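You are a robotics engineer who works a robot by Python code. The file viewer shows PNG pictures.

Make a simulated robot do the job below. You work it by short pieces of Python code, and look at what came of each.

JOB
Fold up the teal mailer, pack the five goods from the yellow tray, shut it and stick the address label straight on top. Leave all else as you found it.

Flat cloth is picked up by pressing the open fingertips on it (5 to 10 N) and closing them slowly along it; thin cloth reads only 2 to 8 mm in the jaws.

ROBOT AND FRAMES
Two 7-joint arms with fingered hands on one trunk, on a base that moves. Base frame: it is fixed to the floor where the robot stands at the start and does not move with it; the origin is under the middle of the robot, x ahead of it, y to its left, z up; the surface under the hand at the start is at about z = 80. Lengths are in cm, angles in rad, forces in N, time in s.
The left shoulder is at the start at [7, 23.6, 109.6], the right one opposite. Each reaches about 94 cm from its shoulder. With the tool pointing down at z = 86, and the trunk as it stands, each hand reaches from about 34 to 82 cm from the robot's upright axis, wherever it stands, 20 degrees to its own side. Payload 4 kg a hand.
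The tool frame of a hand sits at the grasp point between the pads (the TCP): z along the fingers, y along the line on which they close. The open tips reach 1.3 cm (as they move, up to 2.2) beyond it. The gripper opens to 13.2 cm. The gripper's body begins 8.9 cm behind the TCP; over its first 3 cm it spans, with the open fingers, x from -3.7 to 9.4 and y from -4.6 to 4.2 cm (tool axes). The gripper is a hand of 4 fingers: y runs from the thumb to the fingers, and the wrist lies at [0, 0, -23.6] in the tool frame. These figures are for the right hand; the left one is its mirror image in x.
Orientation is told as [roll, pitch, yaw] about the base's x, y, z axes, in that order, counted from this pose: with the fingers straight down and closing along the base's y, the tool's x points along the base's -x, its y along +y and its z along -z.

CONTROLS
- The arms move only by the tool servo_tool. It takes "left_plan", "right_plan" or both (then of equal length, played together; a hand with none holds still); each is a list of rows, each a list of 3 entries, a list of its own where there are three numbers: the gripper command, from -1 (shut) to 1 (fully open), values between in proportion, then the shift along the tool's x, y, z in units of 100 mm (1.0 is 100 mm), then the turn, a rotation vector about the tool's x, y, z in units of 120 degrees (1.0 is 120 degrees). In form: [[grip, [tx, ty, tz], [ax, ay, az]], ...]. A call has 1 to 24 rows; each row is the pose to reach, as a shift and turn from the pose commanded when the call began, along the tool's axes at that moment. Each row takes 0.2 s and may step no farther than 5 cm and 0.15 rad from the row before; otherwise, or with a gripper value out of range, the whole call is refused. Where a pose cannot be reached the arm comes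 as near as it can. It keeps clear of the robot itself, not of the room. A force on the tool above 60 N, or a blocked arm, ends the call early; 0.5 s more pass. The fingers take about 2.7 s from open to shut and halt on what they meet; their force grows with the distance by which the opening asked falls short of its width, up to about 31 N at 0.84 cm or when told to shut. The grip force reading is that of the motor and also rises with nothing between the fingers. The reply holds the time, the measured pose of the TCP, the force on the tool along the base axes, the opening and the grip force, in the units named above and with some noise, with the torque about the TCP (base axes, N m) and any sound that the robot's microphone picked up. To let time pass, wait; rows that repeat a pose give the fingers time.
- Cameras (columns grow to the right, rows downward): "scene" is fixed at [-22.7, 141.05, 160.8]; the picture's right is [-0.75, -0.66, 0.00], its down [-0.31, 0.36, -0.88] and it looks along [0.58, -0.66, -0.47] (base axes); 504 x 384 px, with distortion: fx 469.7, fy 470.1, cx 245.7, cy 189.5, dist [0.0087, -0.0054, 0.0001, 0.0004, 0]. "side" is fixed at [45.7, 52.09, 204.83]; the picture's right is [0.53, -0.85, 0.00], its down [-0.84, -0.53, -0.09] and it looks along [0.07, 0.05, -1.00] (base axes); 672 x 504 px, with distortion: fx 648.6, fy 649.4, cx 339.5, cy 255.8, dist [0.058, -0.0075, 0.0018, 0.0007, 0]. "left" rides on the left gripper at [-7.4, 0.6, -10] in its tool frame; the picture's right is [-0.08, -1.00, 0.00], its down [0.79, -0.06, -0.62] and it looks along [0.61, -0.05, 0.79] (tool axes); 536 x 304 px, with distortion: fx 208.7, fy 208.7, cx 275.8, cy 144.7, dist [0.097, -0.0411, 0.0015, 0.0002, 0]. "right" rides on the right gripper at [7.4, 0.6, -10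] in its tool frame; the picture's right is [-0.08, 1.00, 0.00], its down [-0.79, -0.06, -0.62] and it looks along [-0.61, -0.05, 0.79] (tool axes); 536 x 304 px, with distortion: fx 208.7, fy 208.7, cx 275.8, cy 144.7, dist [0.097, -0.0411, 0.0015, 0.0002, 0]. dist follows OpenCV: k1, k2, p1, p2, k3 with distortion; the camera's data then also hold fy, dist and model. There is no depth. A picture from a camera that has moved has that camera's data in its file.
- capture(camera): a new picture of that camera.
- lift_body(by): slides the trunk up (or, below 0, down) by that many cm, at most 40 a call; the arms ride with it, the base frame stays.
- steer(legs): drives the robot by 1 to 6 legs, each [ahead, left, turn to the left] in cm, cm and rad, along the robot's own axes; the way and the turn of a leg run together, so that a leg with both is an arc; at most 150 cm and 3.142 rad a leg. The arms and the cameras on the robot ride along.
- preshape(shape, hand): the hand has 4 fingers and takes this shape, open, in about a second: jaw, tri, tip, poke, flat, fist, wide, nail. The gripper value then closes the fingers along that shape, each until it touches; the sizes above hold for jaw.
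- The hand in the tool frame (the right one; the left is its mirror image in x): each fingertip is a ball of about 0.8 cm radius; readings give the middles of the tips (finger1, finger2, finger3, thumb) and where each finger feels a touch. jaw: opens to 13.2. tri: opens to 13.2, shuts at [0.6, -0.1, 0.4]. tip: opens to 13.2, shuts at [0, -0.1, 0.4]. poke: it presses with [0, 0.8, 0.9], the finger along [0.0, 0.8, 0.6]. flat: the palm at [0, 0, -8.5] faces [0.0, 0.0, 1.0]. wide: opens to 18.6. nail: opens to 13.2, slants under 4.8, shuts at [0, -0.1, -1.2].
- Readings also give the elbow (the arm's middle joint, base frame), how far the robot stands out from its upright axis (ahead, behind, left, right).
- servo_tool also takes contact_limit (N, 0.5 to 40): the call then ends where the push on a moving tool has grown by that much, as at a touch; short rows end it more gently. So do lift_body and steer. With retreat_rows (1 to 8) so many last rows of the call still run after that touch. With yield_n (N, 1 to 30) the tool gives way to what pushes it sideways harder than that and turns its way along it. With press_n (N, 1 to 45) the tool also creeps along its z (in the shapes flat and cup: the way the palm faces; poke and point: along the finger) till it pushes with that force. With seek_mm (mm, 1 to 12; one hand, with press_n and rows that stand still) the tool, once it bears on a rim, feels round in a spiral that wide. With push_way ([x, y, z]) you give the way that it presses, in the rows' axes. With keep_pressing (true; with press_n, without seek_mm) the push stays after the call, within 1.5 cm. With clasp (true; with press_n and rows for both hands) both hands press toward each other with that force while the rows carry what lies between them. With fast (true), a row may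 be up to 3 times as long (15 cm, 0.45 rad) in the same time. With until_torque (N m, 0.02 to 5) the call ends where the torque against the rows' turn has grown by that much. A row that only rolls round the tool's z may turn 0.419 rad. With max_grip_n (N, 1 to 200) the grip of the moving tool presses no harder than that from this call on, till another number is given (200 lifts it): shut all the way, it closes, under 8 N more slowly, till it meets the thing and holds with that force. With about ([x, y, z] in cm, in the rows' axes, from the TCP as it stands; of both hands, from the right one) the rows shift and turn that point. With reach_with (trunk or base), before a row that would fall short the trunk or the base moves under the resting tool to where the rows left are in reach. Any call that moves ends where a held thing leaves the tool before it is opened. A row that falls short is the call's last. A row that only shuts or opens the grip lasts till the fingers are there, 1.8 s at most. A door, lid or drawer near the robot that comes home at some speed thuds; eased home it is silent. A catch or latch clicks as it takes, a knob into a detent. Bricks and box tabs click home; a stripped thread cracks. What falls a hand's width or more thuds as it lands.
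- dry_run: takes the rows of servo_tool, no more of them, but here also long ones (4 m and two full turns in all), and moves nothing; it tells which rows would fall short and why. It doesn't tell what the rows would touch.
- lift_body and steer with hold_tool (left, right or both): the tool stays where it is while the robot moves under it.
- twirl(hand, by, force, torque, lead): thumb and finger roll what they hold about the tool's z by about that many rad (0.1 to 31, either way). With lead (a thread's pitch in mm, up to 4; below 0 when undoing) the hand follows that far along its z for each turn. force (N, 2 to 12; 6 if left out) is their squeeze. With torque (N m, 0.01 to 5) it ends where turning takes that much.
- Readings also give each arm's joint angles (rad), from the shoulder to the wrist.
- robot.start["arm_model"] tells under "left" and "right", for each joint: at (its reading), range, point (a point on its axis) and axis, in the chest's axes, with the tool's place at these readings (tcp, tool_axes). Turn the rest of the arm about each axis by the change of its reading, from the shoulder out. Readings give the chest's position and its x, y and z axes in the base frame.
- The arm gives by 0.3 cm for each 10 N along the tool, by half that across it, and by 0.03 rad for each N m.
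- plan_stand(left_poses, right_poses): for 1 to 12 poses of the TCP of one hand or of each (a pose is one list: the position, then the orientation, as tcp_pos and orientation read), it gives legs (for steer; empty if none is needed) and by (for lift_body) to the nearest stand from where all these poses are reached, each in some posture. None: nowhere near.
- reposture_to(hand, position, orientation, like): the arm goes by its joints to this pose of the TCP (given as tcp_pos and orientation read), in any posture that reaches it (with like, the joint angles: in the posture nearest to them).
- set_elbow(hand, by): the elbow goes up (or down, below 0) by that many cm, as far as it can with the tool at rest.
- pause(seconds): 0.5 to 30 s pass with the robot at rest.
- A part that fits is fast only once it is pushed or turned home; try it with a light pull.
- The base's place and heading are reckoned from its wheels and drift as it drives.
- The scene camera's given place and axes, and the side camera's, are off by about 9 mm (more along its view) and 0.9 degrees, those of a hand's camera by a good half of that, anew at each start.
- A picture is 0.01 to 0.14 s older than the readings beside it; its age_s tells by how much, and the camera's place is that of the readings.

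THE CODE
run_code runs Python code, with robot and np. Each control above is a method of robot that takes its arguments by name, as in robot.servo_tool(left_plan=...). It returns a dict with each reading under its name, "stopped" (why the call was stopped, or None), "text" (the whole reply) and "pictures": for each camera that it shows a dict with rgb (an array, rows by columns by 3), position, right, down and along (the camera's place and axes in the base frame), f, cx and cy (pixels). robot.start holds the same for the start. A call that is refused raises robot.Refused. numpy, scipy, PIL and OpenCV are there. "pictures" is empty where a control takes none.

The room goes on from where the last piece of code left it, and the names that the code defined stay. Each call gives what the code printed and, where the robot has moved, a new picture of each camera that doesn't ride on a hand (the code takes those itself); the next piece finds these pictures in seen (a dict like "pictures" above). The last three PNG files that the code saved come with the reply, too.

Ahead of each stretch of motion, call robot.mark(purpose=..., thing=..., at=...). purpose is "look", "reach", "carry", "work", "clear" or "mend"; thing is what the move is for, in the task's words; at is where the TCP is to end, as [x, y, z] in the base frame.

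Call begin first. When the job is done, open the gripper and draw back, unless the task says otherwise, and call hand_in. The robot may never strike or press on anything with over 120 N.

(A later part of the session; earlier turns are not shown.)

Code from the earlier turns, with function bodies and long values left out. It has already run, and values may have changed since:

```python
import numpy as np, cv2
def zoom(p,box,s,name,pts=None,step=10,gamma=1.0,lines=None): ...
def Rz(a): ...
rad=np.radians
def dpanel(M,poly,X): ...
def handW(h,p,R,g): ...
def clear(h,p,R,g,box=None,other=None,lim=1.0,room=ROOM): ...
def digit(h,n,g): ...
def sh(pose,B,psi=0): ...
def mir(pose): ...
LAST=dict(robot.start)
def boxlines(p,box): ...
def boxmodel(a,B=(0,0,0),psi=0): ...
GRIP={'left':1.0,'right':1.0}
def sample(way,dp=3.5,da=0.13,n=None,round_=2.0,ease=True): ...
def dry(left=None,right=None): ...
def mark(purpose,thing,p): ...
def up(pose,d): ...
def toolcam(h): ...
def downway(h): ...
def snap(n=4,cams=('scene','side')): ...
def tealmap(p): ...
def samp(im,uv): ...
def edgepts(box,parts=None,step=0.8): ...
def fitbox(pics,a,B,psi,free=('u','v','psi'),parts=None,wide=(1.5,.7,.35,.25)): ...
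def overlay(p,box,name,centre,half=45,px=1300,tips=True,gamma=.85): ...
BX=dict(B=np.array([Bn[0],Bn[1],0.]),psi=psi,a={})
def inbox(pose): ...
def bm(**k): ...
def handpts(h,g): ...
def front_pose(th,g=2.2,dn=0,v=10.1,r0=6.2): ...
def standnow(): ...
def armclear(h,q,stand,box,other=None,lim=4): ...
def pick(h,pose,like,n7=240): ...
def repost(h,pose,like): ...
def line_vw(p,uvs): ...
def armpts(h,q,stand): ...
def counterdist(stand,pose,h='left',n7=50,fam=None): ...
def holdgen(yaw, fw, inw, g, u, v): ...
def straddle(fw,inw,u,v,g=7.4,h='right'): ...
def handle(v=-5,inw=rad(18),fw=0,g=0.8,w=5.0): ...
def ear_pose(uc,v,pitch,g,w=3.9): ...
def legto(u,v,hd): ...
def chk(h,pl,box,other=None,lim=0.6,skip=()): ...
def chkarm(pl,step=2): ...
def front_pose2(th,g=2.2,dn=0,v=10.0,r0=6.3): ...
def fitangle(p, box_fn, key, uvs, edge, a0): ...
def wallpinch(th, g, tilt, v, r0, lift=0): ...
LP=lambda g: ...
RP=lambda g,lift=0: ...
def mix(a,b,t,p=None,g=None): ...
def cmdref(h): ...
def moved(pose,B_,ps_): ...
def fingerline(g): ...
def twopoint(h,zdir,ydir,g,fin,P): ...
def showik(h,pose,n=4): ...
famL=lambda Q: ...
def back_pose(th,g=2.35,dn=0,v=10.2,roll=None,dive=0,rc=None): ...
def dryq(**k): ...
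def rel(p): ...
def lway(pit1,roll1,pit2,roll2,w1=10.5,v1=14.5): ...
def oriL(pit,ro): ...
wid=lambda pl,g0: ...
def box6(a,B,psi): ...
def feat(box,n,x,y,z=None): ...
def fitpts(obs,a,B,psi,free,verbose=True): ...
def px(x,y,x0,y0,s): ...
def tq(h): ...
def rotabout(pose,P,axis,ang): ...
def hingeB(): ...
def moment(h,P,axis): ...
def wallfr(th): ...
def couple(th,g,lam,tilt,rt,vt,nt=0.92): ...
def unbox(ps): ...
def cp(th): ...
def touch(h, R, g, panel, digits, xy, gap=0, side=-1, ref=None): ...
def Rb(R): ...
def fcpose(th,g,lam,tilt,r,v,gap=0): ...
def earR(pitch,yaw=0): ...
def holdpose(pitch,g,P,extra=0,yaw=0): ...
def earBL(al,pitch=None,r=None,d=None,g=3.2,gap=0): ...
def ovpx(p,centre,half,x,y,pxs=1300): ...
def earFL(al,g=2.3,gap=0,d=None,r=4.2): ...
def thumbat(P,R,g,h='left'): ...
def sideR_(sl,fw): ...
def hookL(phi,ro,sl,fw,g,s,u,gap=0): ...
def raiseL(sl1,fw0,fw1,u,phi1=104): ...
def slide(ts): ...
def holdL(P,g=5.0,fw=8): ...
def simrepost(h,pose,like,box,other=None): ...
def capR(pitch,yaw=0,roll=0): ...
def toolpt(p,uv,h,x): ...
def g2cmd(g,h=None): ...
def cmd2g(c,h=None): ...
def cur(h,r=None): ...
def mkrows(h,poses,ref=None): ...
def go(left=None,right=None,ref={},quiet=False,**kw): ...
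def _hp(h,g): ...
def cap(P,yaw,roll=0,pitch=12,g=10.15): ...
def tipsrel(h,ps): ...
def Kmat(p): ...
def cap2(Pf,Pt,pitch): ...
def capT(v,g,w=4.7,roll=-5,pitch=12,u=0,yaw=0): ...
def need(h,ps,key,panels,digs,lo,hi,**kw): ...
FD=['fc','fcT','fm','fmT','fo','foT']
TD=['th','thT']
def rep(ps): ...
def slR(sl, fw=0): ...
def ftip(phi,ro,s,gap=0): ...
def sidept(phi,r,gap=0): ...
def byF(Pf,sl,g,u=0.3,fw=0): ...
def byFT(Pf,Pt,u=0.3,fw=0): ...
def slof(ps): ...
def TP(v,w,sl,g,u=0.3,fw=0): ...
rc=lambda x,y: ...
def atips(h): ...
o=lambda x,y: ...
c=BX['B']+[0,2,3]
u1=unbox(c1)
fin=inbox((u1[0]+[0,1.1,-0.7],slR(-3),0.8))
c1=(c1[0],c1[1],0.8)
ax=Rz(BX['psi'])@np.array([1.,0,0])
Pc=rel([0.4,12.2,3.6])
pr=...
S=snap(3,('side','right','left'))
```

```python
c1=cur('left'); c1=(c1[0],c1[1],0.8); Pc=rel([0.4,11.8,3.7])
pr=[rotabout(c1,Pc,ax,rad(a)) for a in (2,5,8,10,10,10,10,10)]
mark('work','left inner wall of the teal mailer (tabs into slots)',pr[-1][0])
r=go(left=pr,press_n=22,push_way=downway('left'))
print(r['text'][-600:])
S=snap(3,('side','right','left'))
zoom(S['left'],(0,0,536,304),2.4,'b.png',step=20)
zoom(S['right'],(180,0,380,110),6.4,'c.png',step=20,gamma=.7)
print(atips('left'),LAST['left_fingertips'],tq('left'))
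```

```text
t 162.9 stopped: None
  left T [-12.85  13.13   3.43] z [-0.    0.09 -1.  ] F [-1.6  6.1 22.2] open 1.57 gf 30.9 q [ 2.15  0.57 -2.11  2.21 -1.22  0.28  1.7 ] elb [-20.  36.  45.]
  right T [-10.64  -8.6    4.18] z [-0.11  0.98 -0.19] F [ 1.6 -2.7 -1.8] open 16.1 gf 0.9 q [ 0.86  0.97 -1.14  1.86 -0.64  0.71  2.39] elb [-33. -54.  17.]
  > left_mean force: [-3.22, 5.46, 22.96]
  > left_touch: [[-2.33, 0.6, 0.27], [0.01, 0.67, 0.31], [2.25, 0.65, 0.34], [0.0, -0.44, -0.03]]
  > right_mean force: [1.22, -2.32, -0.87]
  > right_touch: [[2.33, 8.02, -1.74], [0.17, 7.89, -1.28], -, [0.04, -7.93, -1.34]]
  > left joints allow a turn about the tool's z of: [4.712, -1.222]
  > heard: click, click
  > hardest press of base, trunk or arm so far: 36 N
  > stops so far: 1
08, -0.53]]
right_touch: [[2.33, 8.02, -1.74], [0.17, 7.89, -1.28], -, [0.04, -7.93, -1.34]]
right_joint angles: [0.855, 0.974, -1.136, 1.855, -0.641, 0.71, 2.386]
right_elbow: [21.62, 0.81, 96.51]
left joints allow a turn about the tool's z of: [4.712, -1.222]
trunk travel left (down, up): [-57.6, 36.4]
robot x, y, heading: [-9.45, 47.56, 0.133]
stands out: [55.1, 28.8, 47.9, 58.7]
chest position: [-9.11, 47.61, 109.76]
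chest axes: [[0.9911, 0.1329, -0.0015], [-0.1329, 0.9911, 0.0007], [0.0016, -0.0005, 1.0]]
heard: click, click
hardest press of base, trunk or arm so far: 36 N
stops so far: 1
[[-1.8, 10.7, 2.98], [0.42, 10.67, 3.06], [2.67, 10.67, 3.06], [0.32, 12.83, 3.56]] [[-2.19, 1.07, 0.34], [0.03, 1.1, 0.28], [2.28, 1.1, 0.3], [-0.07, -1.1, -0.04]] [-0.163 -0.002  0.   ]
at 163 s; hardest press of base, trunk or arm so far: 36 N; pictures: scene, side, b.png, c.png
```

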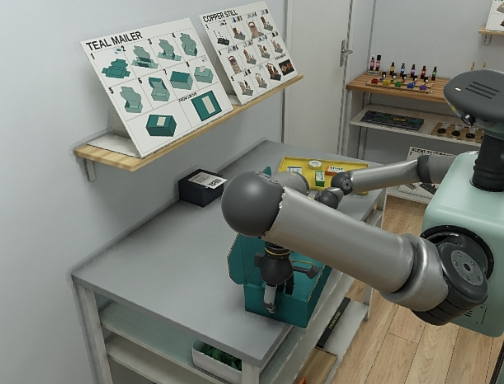

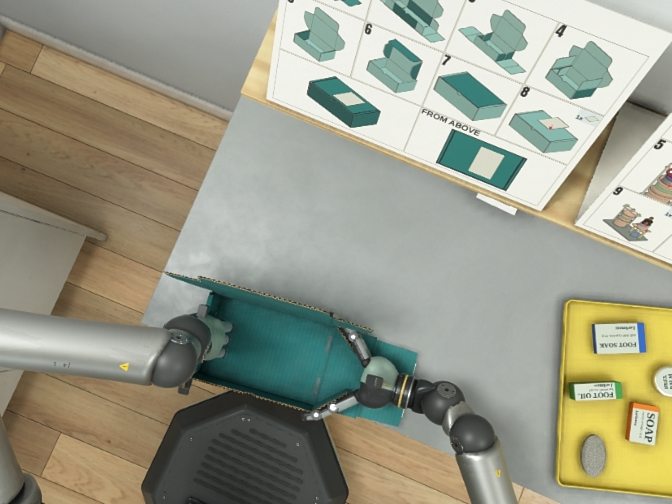

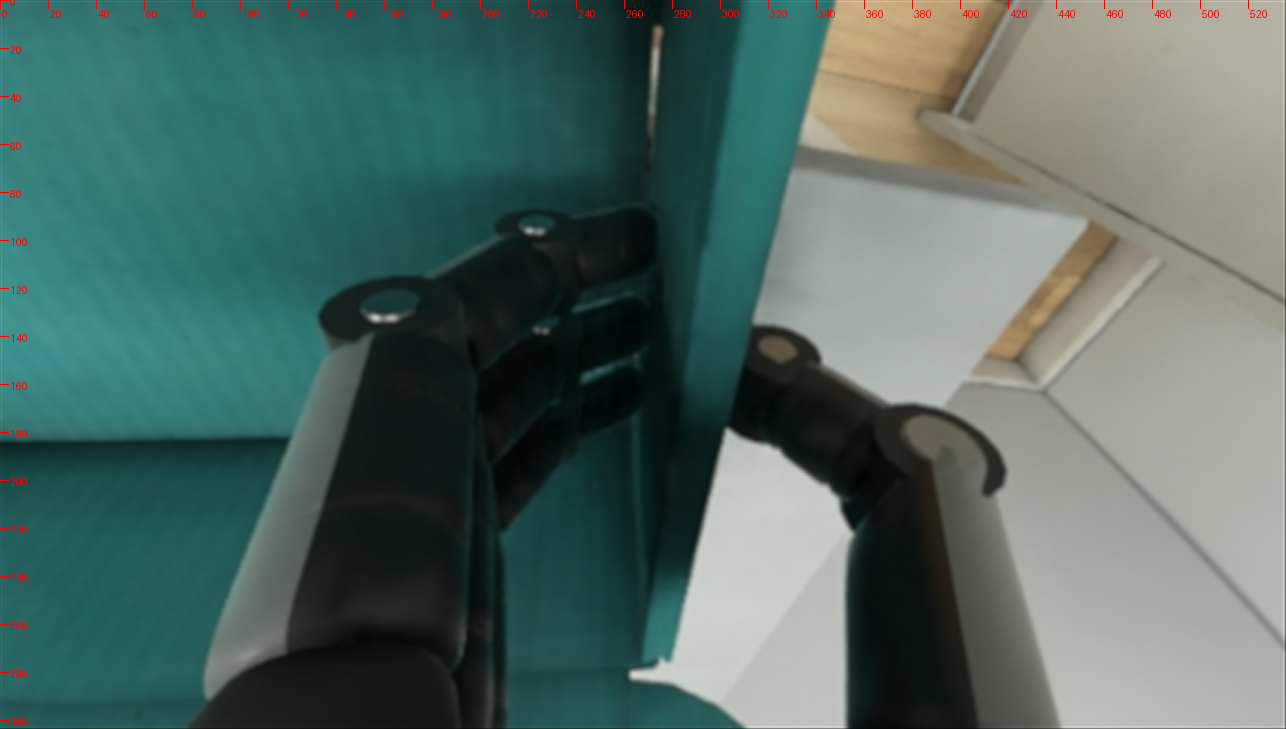

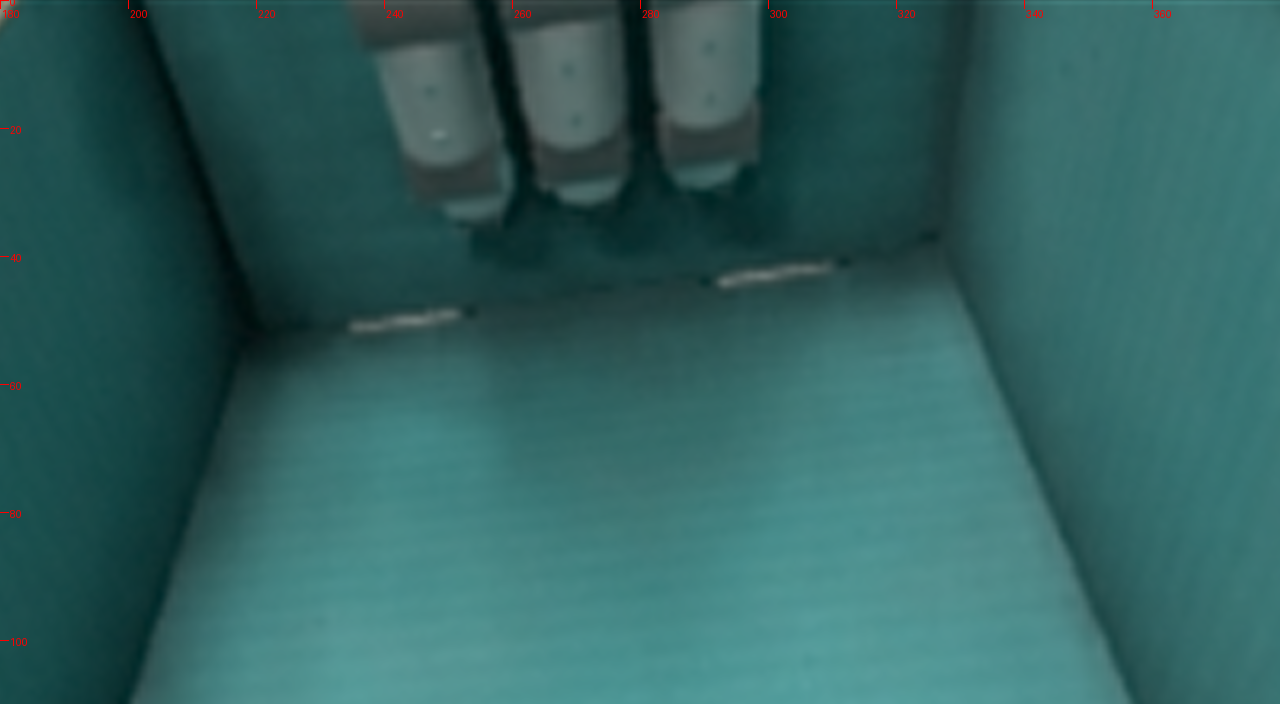

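```python
BX['a'].update(rollL=180,sideL=90,earBL=90,earFL=90)
S=snap(4,('side','right'))
c=BX['B']+[0,0,3]
overlay(S['side'],bm(),'a.png',c,20)
zoom(S['right'],(0,0,536,304),2.4,'c.png',lines=boxlines(S['right'],bm()),step=20)
print(atips('left'),atips('right'))
```

```text
[[-1.8, 10.7, 2.98], [0.42, 10.67, 3.06], [2.67, 10.67, 3.06], [0.32, 12.83, 3.56]] [[9.33, -10.28, 6.29], [8.96, -10.57, 4.01], [8.97, -10.97, 1.66], [-8.95, -10.57, 4.54]]
at 163 s; hardest press of base, trunk or arm so far: 36 N; pictures: a.png, c.png
```

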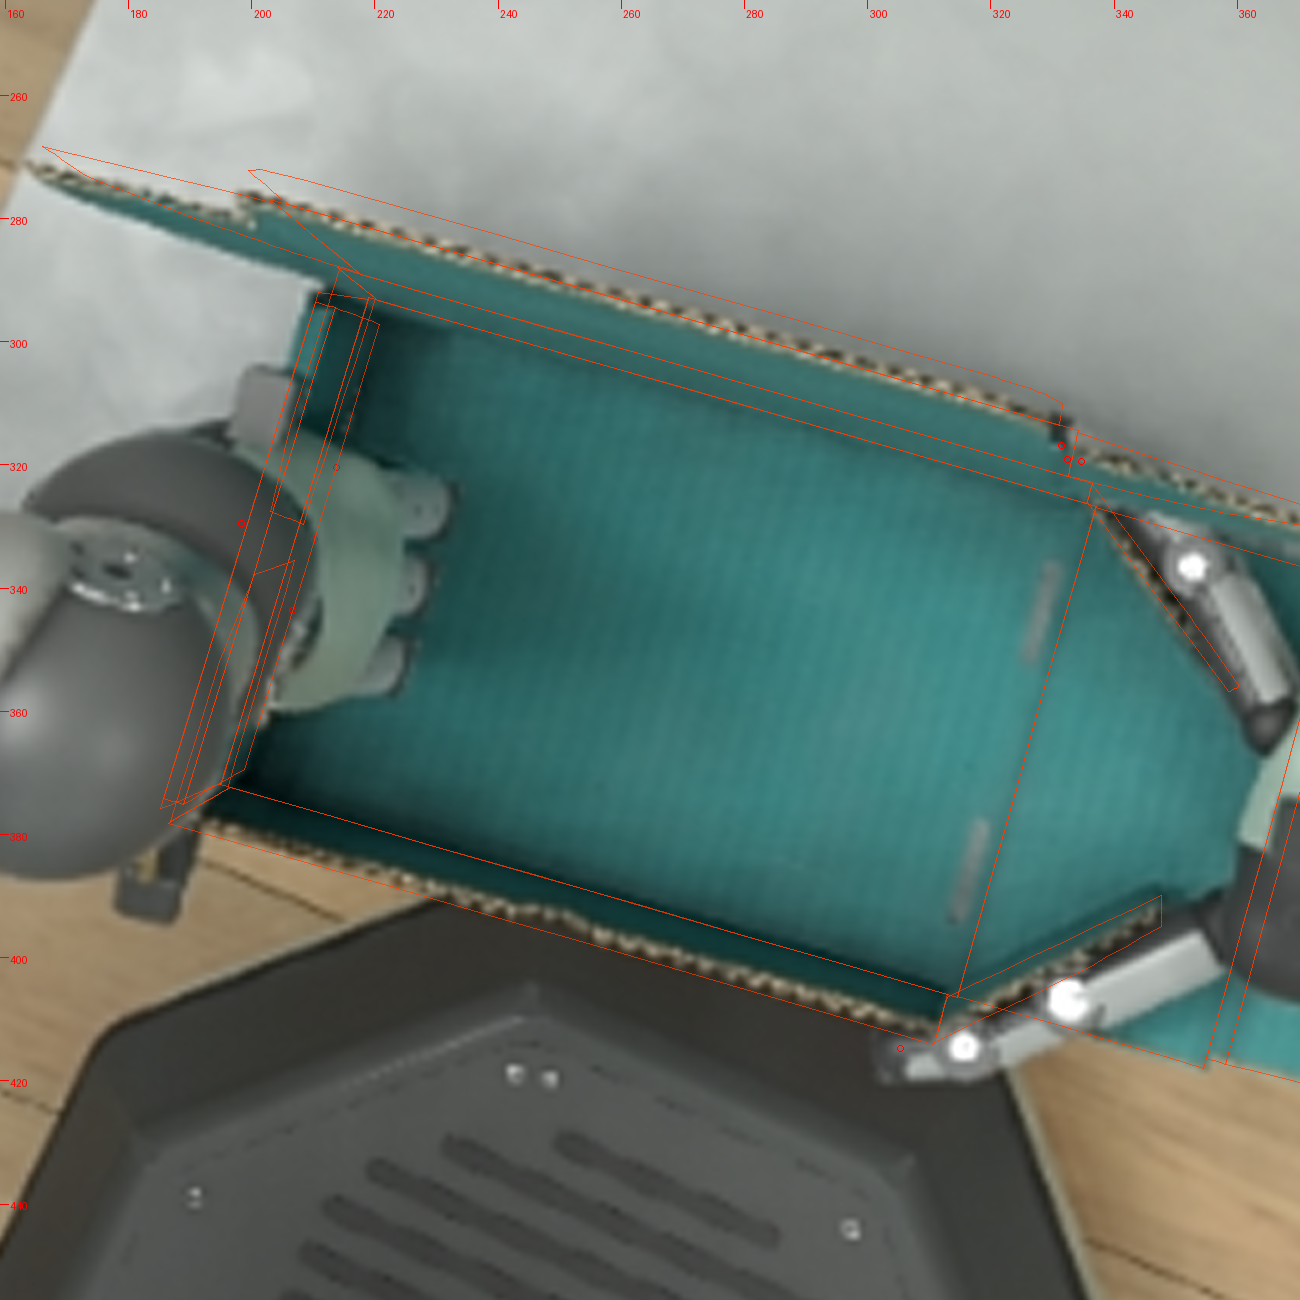

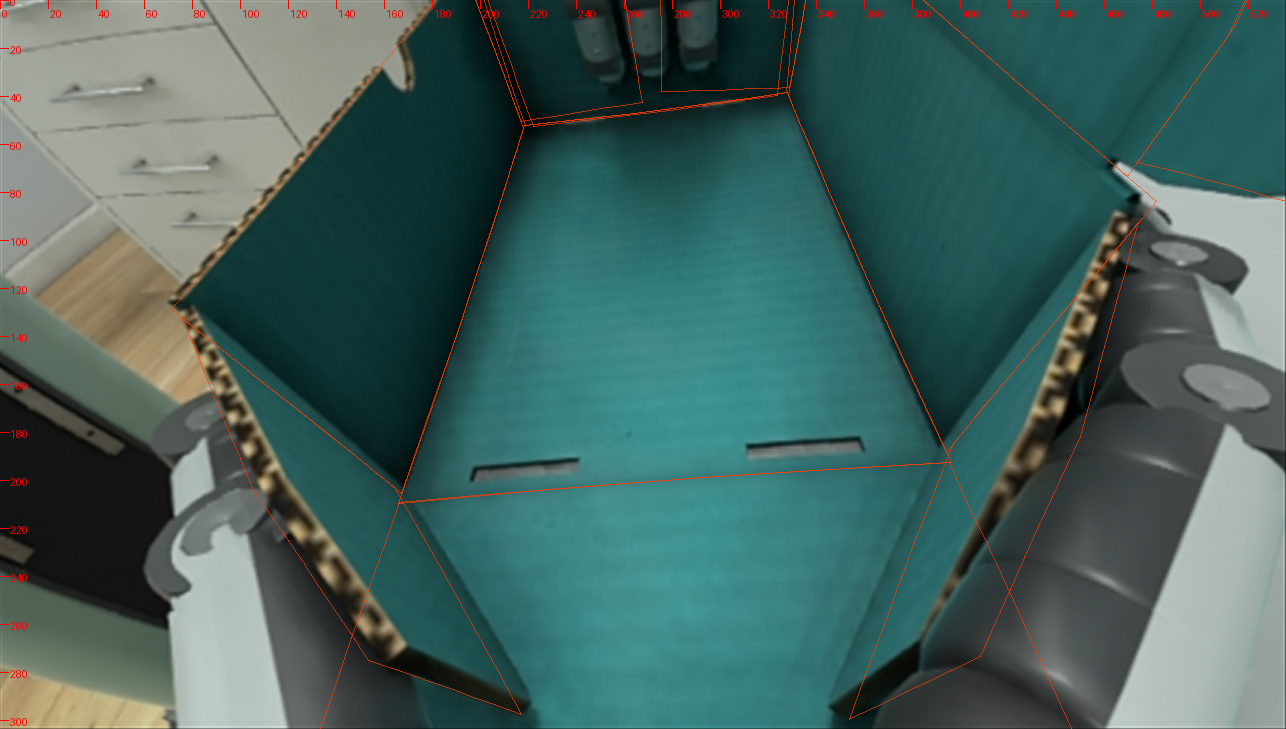

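```python
BX['B']=BX['B']+[0,0.13,0]; BX['a'].update(back=86,front=89,earBR=38,earFR=42)
def needE(h,ps,key,digs,lo,hi,**kw):
    # smallest ear angle at which the digits are clear and on its outer side
    hw=handW(h,*ps); X=np.concatenate([hw[k][0] for k in digs]); r_=np.concatenate([hw[k][1] for k in digs]); lab=sum([[k]*len(hw[k][1]) for k in digs],[])
    last=None
    for a in np.arange(hi,lo,-1.0):
        d=dpanel(*bm(**{**kw,key:a})[key],X)-r_
        if d.min()<0: return float(a),lab[int(d.argmin())]
    return None
EK=[capT(v,g,w=4.1,roll=1,pitch=11,u=0.05) for v,g in ((-13.6,7.9),(-15.6,6.3),(-15.4,5.3),(-13.5,4.6),(-11,4.4),(-9,4.7),(-7.6,5.3),(-7.0,5.7))]
for ps in EK:
    print(tipsrel('right',ps)['fm'],tipsrel('right',ps)['th'],needE('right',ps,'earBR',FD,20,175,back=83),needE('right',ps,'earFR',TD,20,175,front=83),[c for c in clear('right',*ps,bm(back=83,front=83),handW('left',*cur('left')),0.6) if c[2][:3]!='ear'])
```

```text
[8.0, -13.6, 4.0] [-7.9, -13.6, 4.2] (47.0, 'fcT') (33.0, 'thT') []
[6.4, -15.6, 4.0] [-6.3, -15.6, 4.2] (41.0, 'fcT') (36.0, 'thT') []
[5.4, -15.4, 4.0] [-5.3, -15.4, 4.2] (52.0, 'fcT') (46.0, 'thT') []
[4.7, -13.5, 4.0] [-4.6, -13.5, 4.2] (80.0, 'fcT') (72.0, 'thT') []
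[4.5, -11.0, 4.0] [-4.4, -11.0, 4.2] (116.0, 'fcT') (110.0, 'thT') []
[4.8, -9.0, 4.0] [-4.7, -9.0, 4.2] (140.0, 'fcT') (137.0, 'thT') []
[5.4, -7.6, 4.0] [-5.3, -7.6, 4.2] (156.0, 'foT') (154.0, 'thT') []
[5.8, -7.0, 4.0] [-5.7, -7.0, 4.2] (163.0, 'foT') (161.0, 'thT') []
at 163 s; hardest press of base, trunk or arm so far: 36 N; pictures: none, as the robot has not moved
```

```python
c1=cur('right')
pe=sample([c1]+EK,dp=2.0,da=0.1,round_=0.8)
print(len(pe),dryq(right=pe))
mark('work','right ears of the teal mailer',pe[-1][0])
r=go(right=pe,contact_limit=10)
BX['a'].update(back=83,front=83,earBR=162,earFR=161)
S=snap(3,('side','right','scene'))
overlay(S['side'],bm(),'a.png',c,20)
zoom(S['right'],(0,0,536,304),2.4,'c.png',lines=boxlines(S['right'],bm()),step=20)
print(atips('left'),atips('right'),LAST['right_fingertips'])
```

```text
15 every row is in reach
t 164.4 stopped: stopped in row 3 (right hand): the force on the tool changed by as much as was asked; the commanded pose now lies on the row's line, as far along as the tool got
  left T [-12.81  12.73   3.56] z [-0.    0.08 -1.  ] F [-1.6  5.5  4. ] open 1.53 gf 31.1 q [ 2.16  0.58 -2.1   2.21 -1.22  0.28  1.7 ] elb [-21.  36.  45.]
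  right T [-10.33 -10.07   4.28] z [-0.11  0.98 -0.19] F [ 1.7 -6.4  0.9] open 15.15 gf 28.7 q [ 0.86  1.   -1.13  1.85 -0.65  0.74  2.37] elb [-34. -55.  17.]
  > left_touch: [[-2.3, 0.61, 0.35], [-0.01, 0.62, 0.35], [2.27, 0.52, 0.29], [-0.04, -0.46, 0.04]]
  > right_touch: [[2.28, 7.57, -0.48], [0.0, 7.68, -0.01], [-2.28, 7.9, 0.2], [-0.05, -7.64, -0.21]]
  > right joints allow a turn about the tool's z of: [0.698, -5.76]
  > hardest press of base, trunk or arm so far: 36 N
  > stops so far: 1
  > stopped in row 3 (right hand): the force on the tool changed by as much as was asked; the commanded pose now lies on the row's line, as far along as the tool got
[[-1.82, 10.16, 3.12], [0.4, 10.14, 3.19], [2.65, 10.15, 3.19], [0.36, 12.26, 3.57]] [[8.49, -11.43, 6.33], [8.55, -11.9, 4.13], [8.54, -12.23, 1.82], [-8.04, -11.74, 4.55]] [[2.28, 8.18, -0.09], [0.03, 8.3, -0.13], [-2.3, 8.35, -0.01], [0.04, -8.3, -0.1]]
at 164 s; hardest press of base, trunk or arm so far: 36 N; pictures: scene, side, a.png, c.png
```

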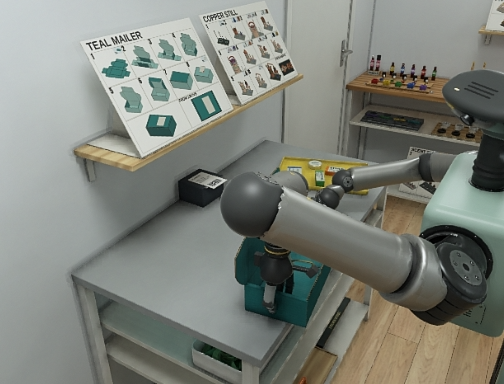

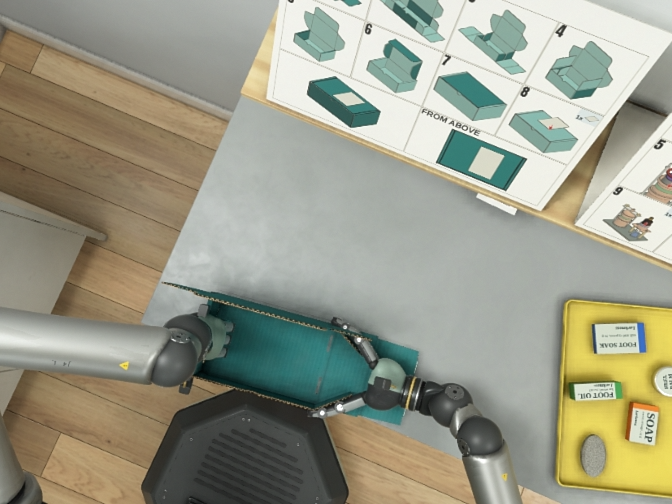

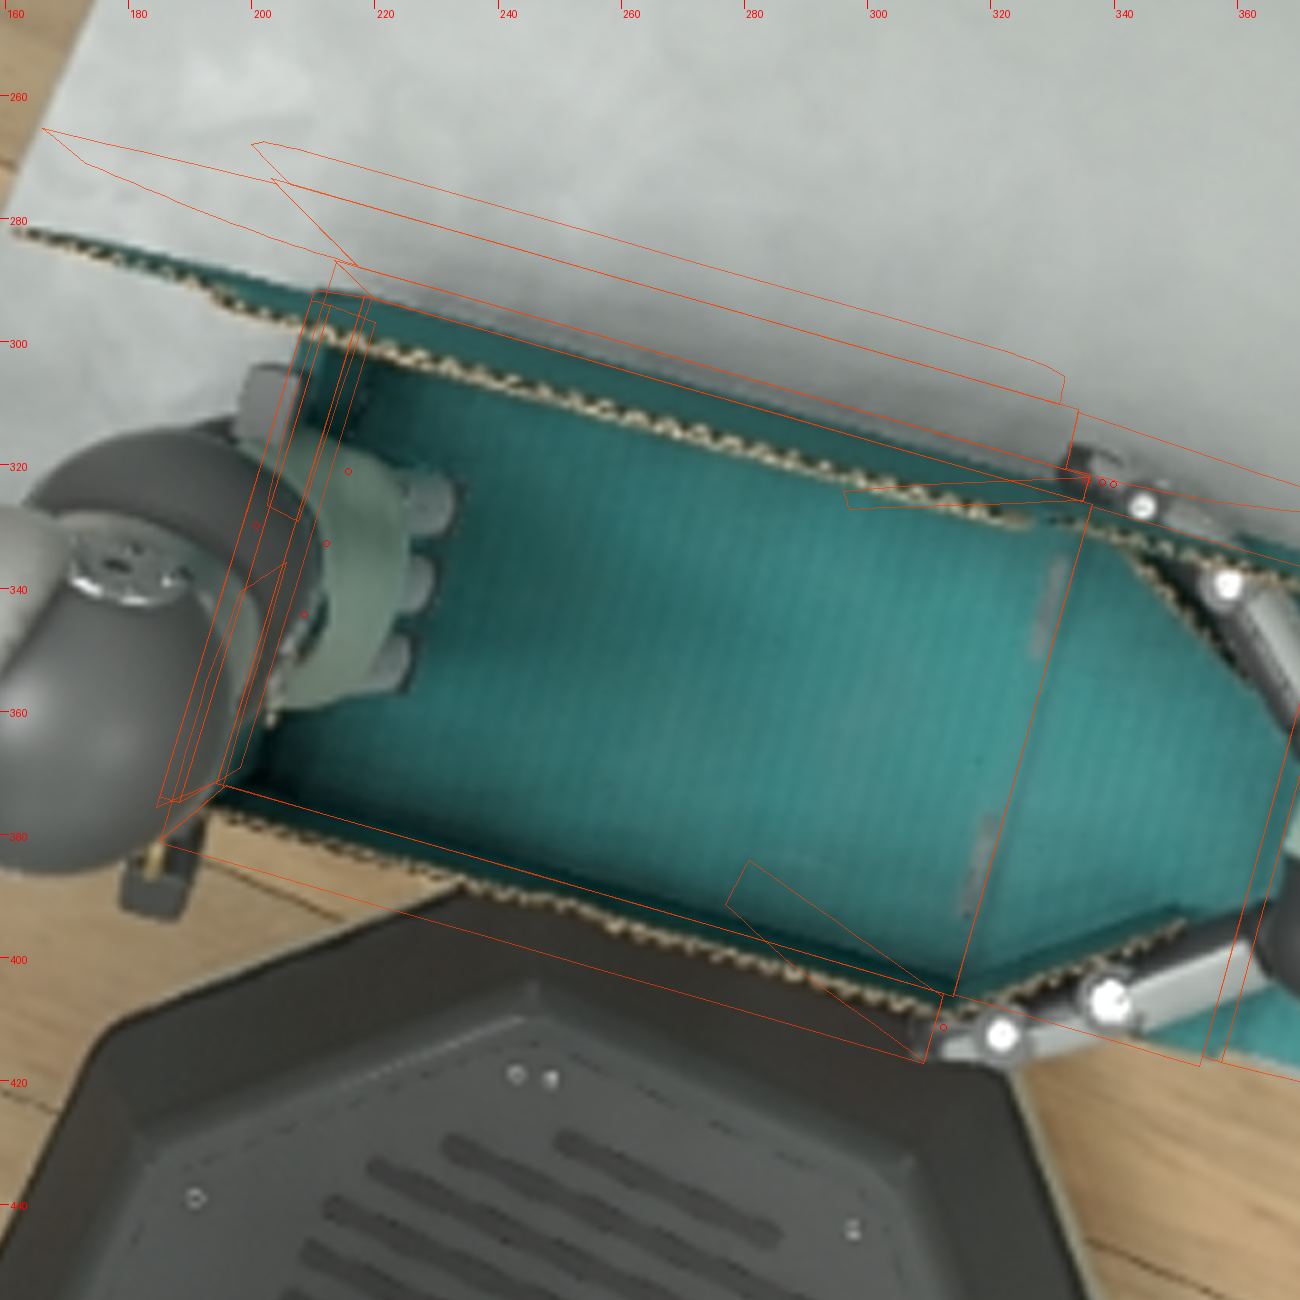

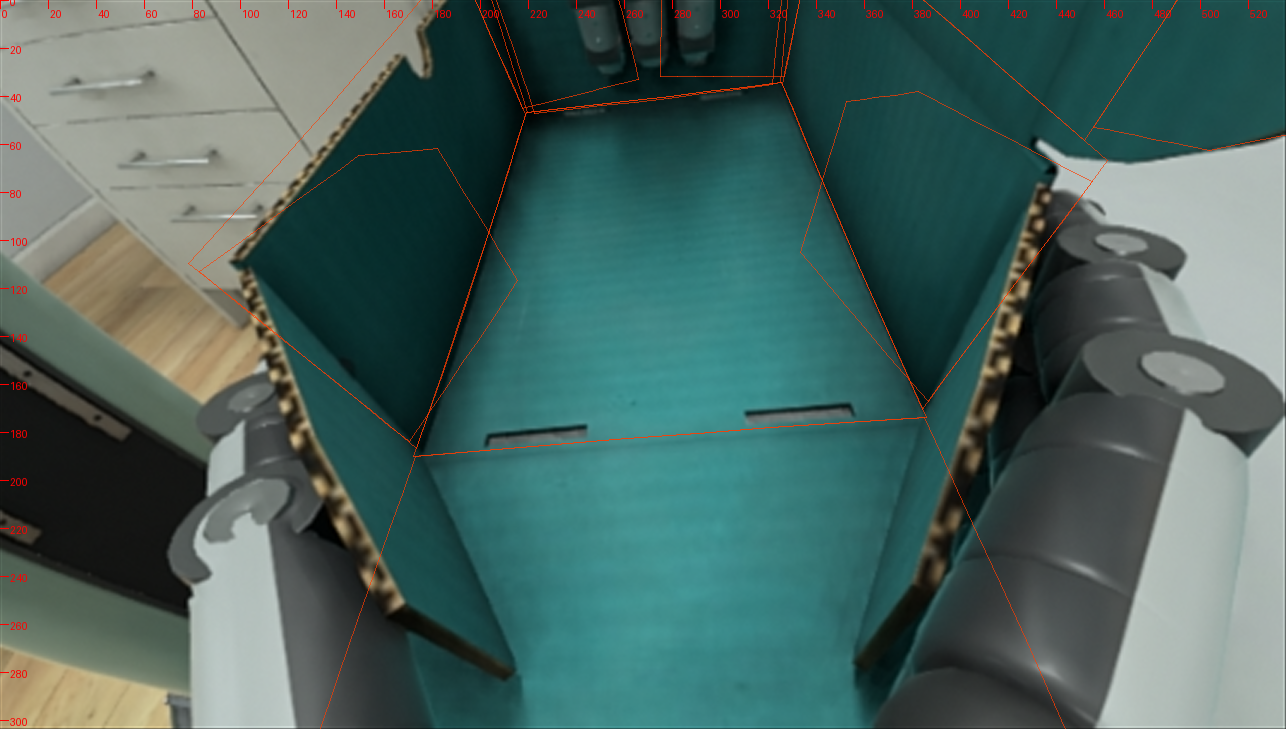

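```python
BX['B']=BX['B']+[0.04,-0.3,0]
GRIP['right']=g2cmd(8.5,'right'); c1=cur('right')
EK=[capT(v,g,w=4.1,roll=1,pitch=11,u=0.05) for v,g in ((-13.4,8.8),(-15.3,7.9),(-16.2,6.6),(-15.6,5.6),(-13.5,4.9),(-11,4.7),(-9,4.9),(-7.6,5.4),(-7.0,5.8))]
pe=[(c1[0],c1[1],8.9)]+sample([(c1[0],c1[1],8.9)]+EK,dp=2.0,da=0.1,round_=0.6)
print(len(pe),[(round(tipsrel('right',p)['fm'][1],1),round(p[2],1)) for p in pe])
mark('work','right ears of the teal mailer',pe[-1][0])
r=go(right=pe,contact_limit=14,max_grip_n=8)
S=snap(3,('side','right','scene'))
overlay(S['side'],bm(),'a.png',c,20)
zoom(S['right'],(0,0,536,304),2.4,'c.png',lines=boxlines(S['right'],bm()),step=20)
print(atips('left'),atips('right'),LAST['right_fingertips'])
```

```text
15 [(-11.9, 8.9), (-12.8, np.float64(8.8)), (-14.1, np.float64(8.5)), (-15.1, np.float64(8.0)), (-15.4, np.float64(7.5)), (-15.8, np.float64(7.0)), (-15.9, np.float64(6.5)), (-15.8, np.float64(6.0)), (-15.4, np.float64(5.5)), (-13.9, np.float64(5.1)), (-12.2, np.float64(4.8)), (-10.2, np.float64(4.8)), (-8.5, np.float64(5.1)), (-7.3, np.float64(5.6)), (-7.0, np.float64(5.8))]
t 171.7 stopped: None
  left T [-12.88  12.77   3.53] z [-0.    0.08 -1.  ] F [-0.7  2.8  4. ] open 1.54 gf 31.5 q [ 2.16  0.58 -2.1   2.21 -1.21  0.28  1.7 ] elb [-20.  36.  45.]
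  right T [-11.17  -5.91   4.03] z [-0.11  0.98 -0.19] F [ 0.6 -3.4  1.3] open 9.98 gf 0.2 q [ 0.85  0.93 -1.14  1.88 -0.63  0.64  2.4 ] elb [-32. -53.  16.]
  > left_touch: [[-2.31, 0.51, 0.29], [0.02, 0.59, 0.32], [2.32, 0.59, 0.34], [-0.05, -0.45, -0.05]]
  > right_touch: [[2.29, 7.4, -1.49], -, [-2.29, 7.17, -1.38], [-0.03, -7.06, 0.4]]
  > right joints allow a turn about the tool's z of: [0.698, -5.76]
  > hardest press of base, trunk or arm so far: 36 N
  > stops so far: 1
[[-1.89, 10.52, 3.09], [0.33, 10.49, 3.17], [2.58, 10.49, 3.16], [0.27, 12.53, 3.59]] [[5.9, -6.28, 6.07], [5.64, -6.68, 3.8], [5.64, -6.99, 1.58], [-6.28, -6.81, 4.04]] [[2.28, 5.97, 0.51], [-0.03, 5.75, 0.55], [-2.27, 5.79, 0.66], [-0.02, -6.17, 0.36]]
at 172 s; hardest press of base, trunk or arm so far: 36 N; pictures: scene, side, a.png, c.png
```

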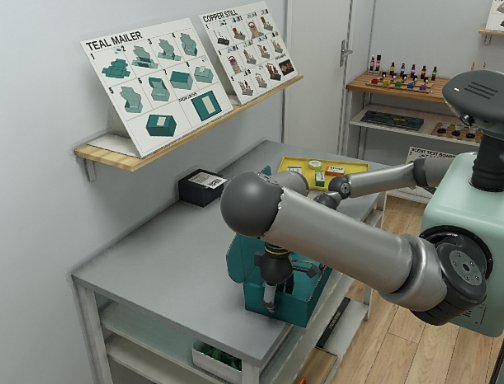

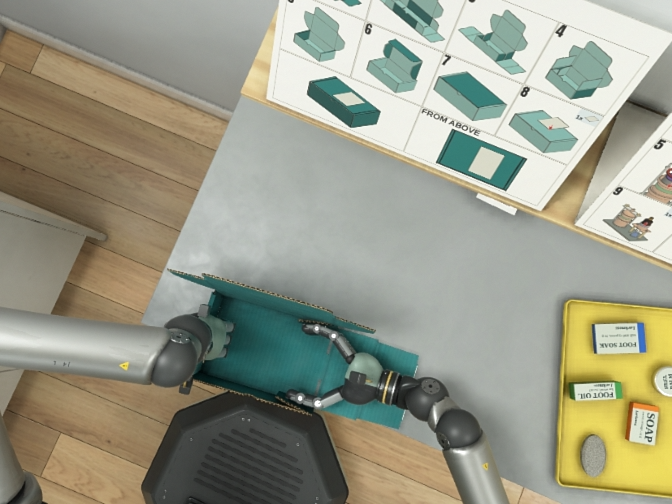

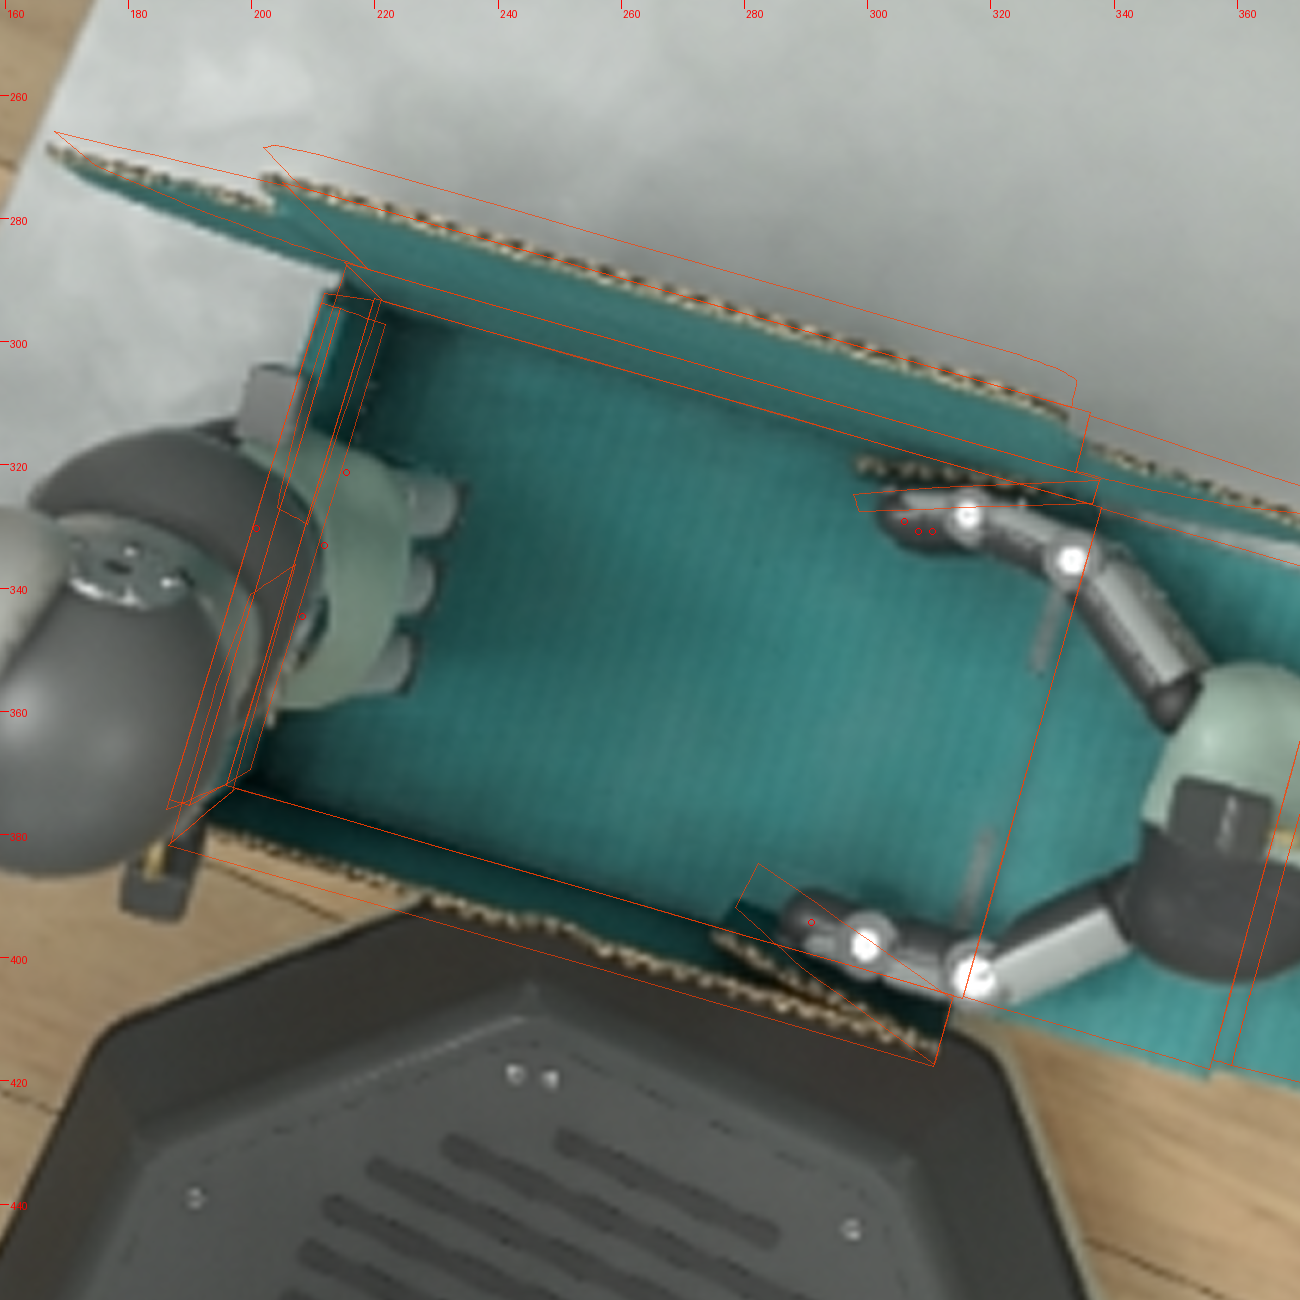

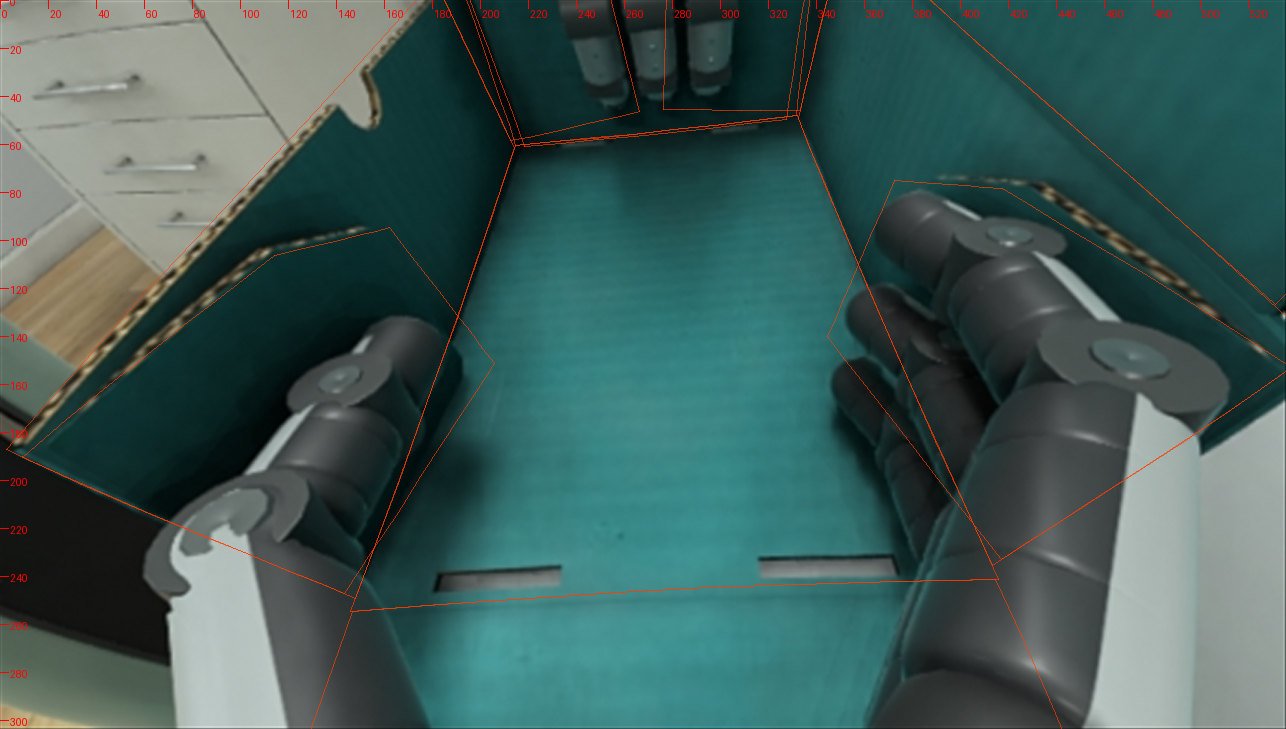

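```python
BX['a'].update(back=85,front=85.5,earBR=82,earFR=82)
def bmL(phi,ro): return boxmodel({'sideL':phi,'rollL':ro})
def thumbon(phi,ro,s,gap=0): return ftip(phi,ro,s,gap)
def byT(Pt,sl,g,u,fw=0,zo=0.1):
    R=slR(sl,fw); return (np.array([u,Pt[0],Pt[1]+zo])-R@digit('left','th',g),R,g)
PS1=rad(1.0)
cl=cur('left'); cl=(cl[0],cl[1],0.8); Pp=rel([0.3,11.5,3.3]); dps=PS1-BX['psi']
Bn=Pp+Rz(dps)@(BX['B']-Pp); Bn[2]=0; print('new B',Bn)
def inN(ps): return sh(mir(ps),Bn,PS1)
GR=2.8
K0=byT((31.0,2.2),40,GR,-5.7); K1=byT((30.0,-1.8),40,GR,-5.7); K2=byT((26.6,-1.8),40,GR,-5.7)
boxN=lambda **k: boxmodel({**BX['a'],**k},Bn,PS1)
for k in (K0,K1,K2): print(clear('right',*inN(k),boxN(),None,1.5))
c1=cur('right'); out1=up(c1,Rz(BX['psi'])@np.array([0,-8.5,0.6]))
mid=mix(out1,inN(K0),0.5,p=(out1[0]+inN(K0)[0])/2+[0,-1,3.0],g=3.6)
pr=sample([c1,out1],dp=2.6,ease=False); n1=len(pr)
pr+=sample([out1,mid,inN(K0)],dp=4,da=0.135,round_=3,ease=False)
n=len(pr); print(n1,n)
tt=np.clip((np.arange(1,n+1)-n1-1)/7,0,1); tt=tt*tt*(3-2*tt)
pl_=[up(rotabout(cl,Pp,[0,0,1],dps*t),0.08*min(1,4*t)) for t in tt]
bx=lambda i: boxmodel({**BX['a'],**({'earBR':150,'earFR':150} if i<2 else {})},Pp*[1,1,0]+Rz(dps*tt[i])@(BX['B']-Pp*[1,1,0]),BX['psi']+dps*tt[i])
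chk('right',pr,bx,None,lim=1.5); print(dryq(left=pl_,right=pr))
showik('right',inN(K0),3)
```

```text
new B [-12.964   1.204   0.   ]
[]
[(0.7, 'th', 'table'), (0.9, 'fmT', 'innerR'), (0.9, 'foT', 'innerR'), (1.0, 'thT', 'table'), (1.1, 'fcT', 'innerR'), (1.2, 'foT', 'table')]
[(0.4, 'th', 'innerR'), (0.8, 'th', 'table'), (0.9, 'fmT', 'innerR'), (0.9, 'foT', 'innerR'), (0.9, 'thT', 'innerR'), (1.0, 'thT', 'table'), (1.1, 'fcT', 'innerR'), (1.2, 'foT', 'table')]
4 17
right 17 rows; near: [(-0.5, 0, 'thT', 'earFR'), (-0.3, 0, 'th', 'earFR'), (-0.2, 0, 'fcT', 'earBR'), (-0.2, 0, 'fmT', 'earBR'), (-0.1, 0, 'foT', 'earBR'), (0.0, 0, 'fc', 'earBR'), (0.1, 0, 'fm', 'earBR'), (0.2, 0, 'fo', 'earBR'), (0.7, 0, 'foT', 'floor'), (0.7, 0, 'pod', 'innerR')]
every row is in reach
right [-18.2 -27.8   4.5] 2
     [ 0.68  1.37 -0.57  2.19 -1.28  0.47  0.78] [-44. -61.  25.] []
     [ 0.68  1.37 -0.57  2.19 -1.28  0.47  0.78] [-44. -61.  25.] []
     [ 2.04  1.44 -2.09  2.21 -1.    0.53  0.83] [-44. -61.  32.] []
at 172 s; hardest press of base, trunk or arm so far: 36 N; pictures: scene, side
```

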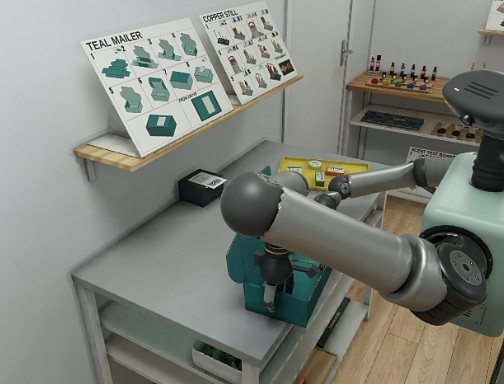

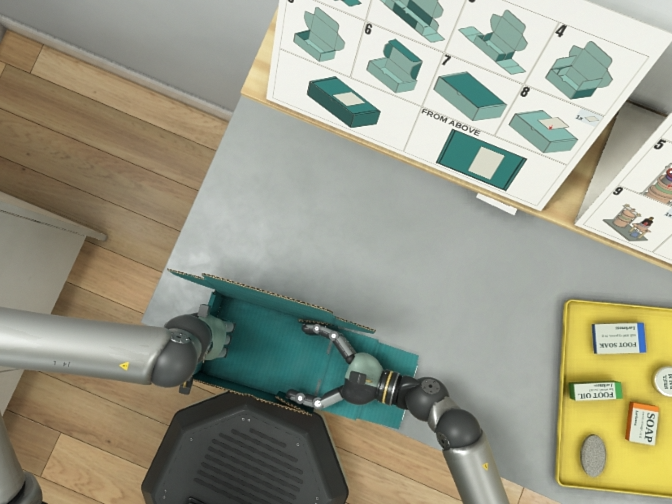

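```python
PS1=rad(0.3); dps=PS1-BX['psi']; Bn=Pp+Rz(dps)@(BX['B']-Pp); Bn[2]=0
mid=mix(out1,inN(K0),0.5,p=(out1[0]+inN(K0)[0])/2+[0,-1,3.0],g=3.6)
pr=sample([c1,out1],dp=2.6,ease=False); n1=len(pr)
pr+=sample([out1,mid,inN(K0)],dp=4,da=0.135,round_=3,ease=False)
n=len(pr); tt=np.clip((np.arange(1,n+1)-n1-1)/7,0,1); tt=tt*tt*(3-2*tt)
pl_=[up(rotabout(cl,Pp,[0,0,1],dps*t),0.08*min(1,4*t)) for t in tt]
mark('reach','right side wall of the teal mailer',pr[-1][0])
r=go(left=pl_,right=pr)
BX.update(B=Bn,psi=PS1)
S=snap(3,('side','right','scene'))
c=BX['B']+[0,-5,3]
overlay(S['side'],bm(),'a.png',c,26); overlay(S['scene'],bm(),'b.png',c,26)
zoom(S['right'],(0,0,536,304),2.4,'c.png',lines=boxlines(S['right'],bm()),step=20)
print(atips('left'),atips('right'),LAST['right_fingertips'])
```

```text
t 175.8 stopped: None
  left T [-12.91  12.72   3.54] z [ 0.    0.08 -1.  ] F [-0.4 -0.7  2.1] open 1.5 gf 31.0 q [ 2.15  0.57 -2.11  2.22 -1.21  0.27  1.6 ] elb [-20.  36.  45.]
  right T [-18.42 -27.83   4.52] z [-0.01  0.64 -0.77] F [ 0.  -0.4 -0.2] open 4.09 gf 0.0 q [ 1.29  1.48 -1.28  2.23 -1.1   0.5   0.82] elb [-45. -61.  29.]
  > left_touch: [[-2.25, 0.65, 0.37], [0.0, 0.61, 0.42], [2.21, 0.6, 0.45], [0.02, -0.42, 0.03]]
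  > left joints allow a turn about the tool's z of: [4.712, -1.396]
  > right joints allow a turn about the tool's z of: [2.094, -3.84]
  > hardest press of base, trunk or arm so far: 36 N
  > stops so far: 1
[[-2.05, 10.23, 3.12], [0.3, 10.44, 3.17], [2.55, 10.46, 3.16], [0.23, 12.48, 3.61]] [[-7.74, -26.54, 6.04], [-5.45, -26.41, 5.95], [-3.11, -26.4, 5.9], [-5.48, -31.03, 2.36]] [[2.27, 2.87, 0.42], [-0.02, 2.91, 0.57], [-2.36, 2.88, 0.6], [0.02, -2.94, 0.36]]
at 176 s; hardest press of base, trunk or arm so far: 36 N; pictures: scene, side, a.png, b.png, c.png
```

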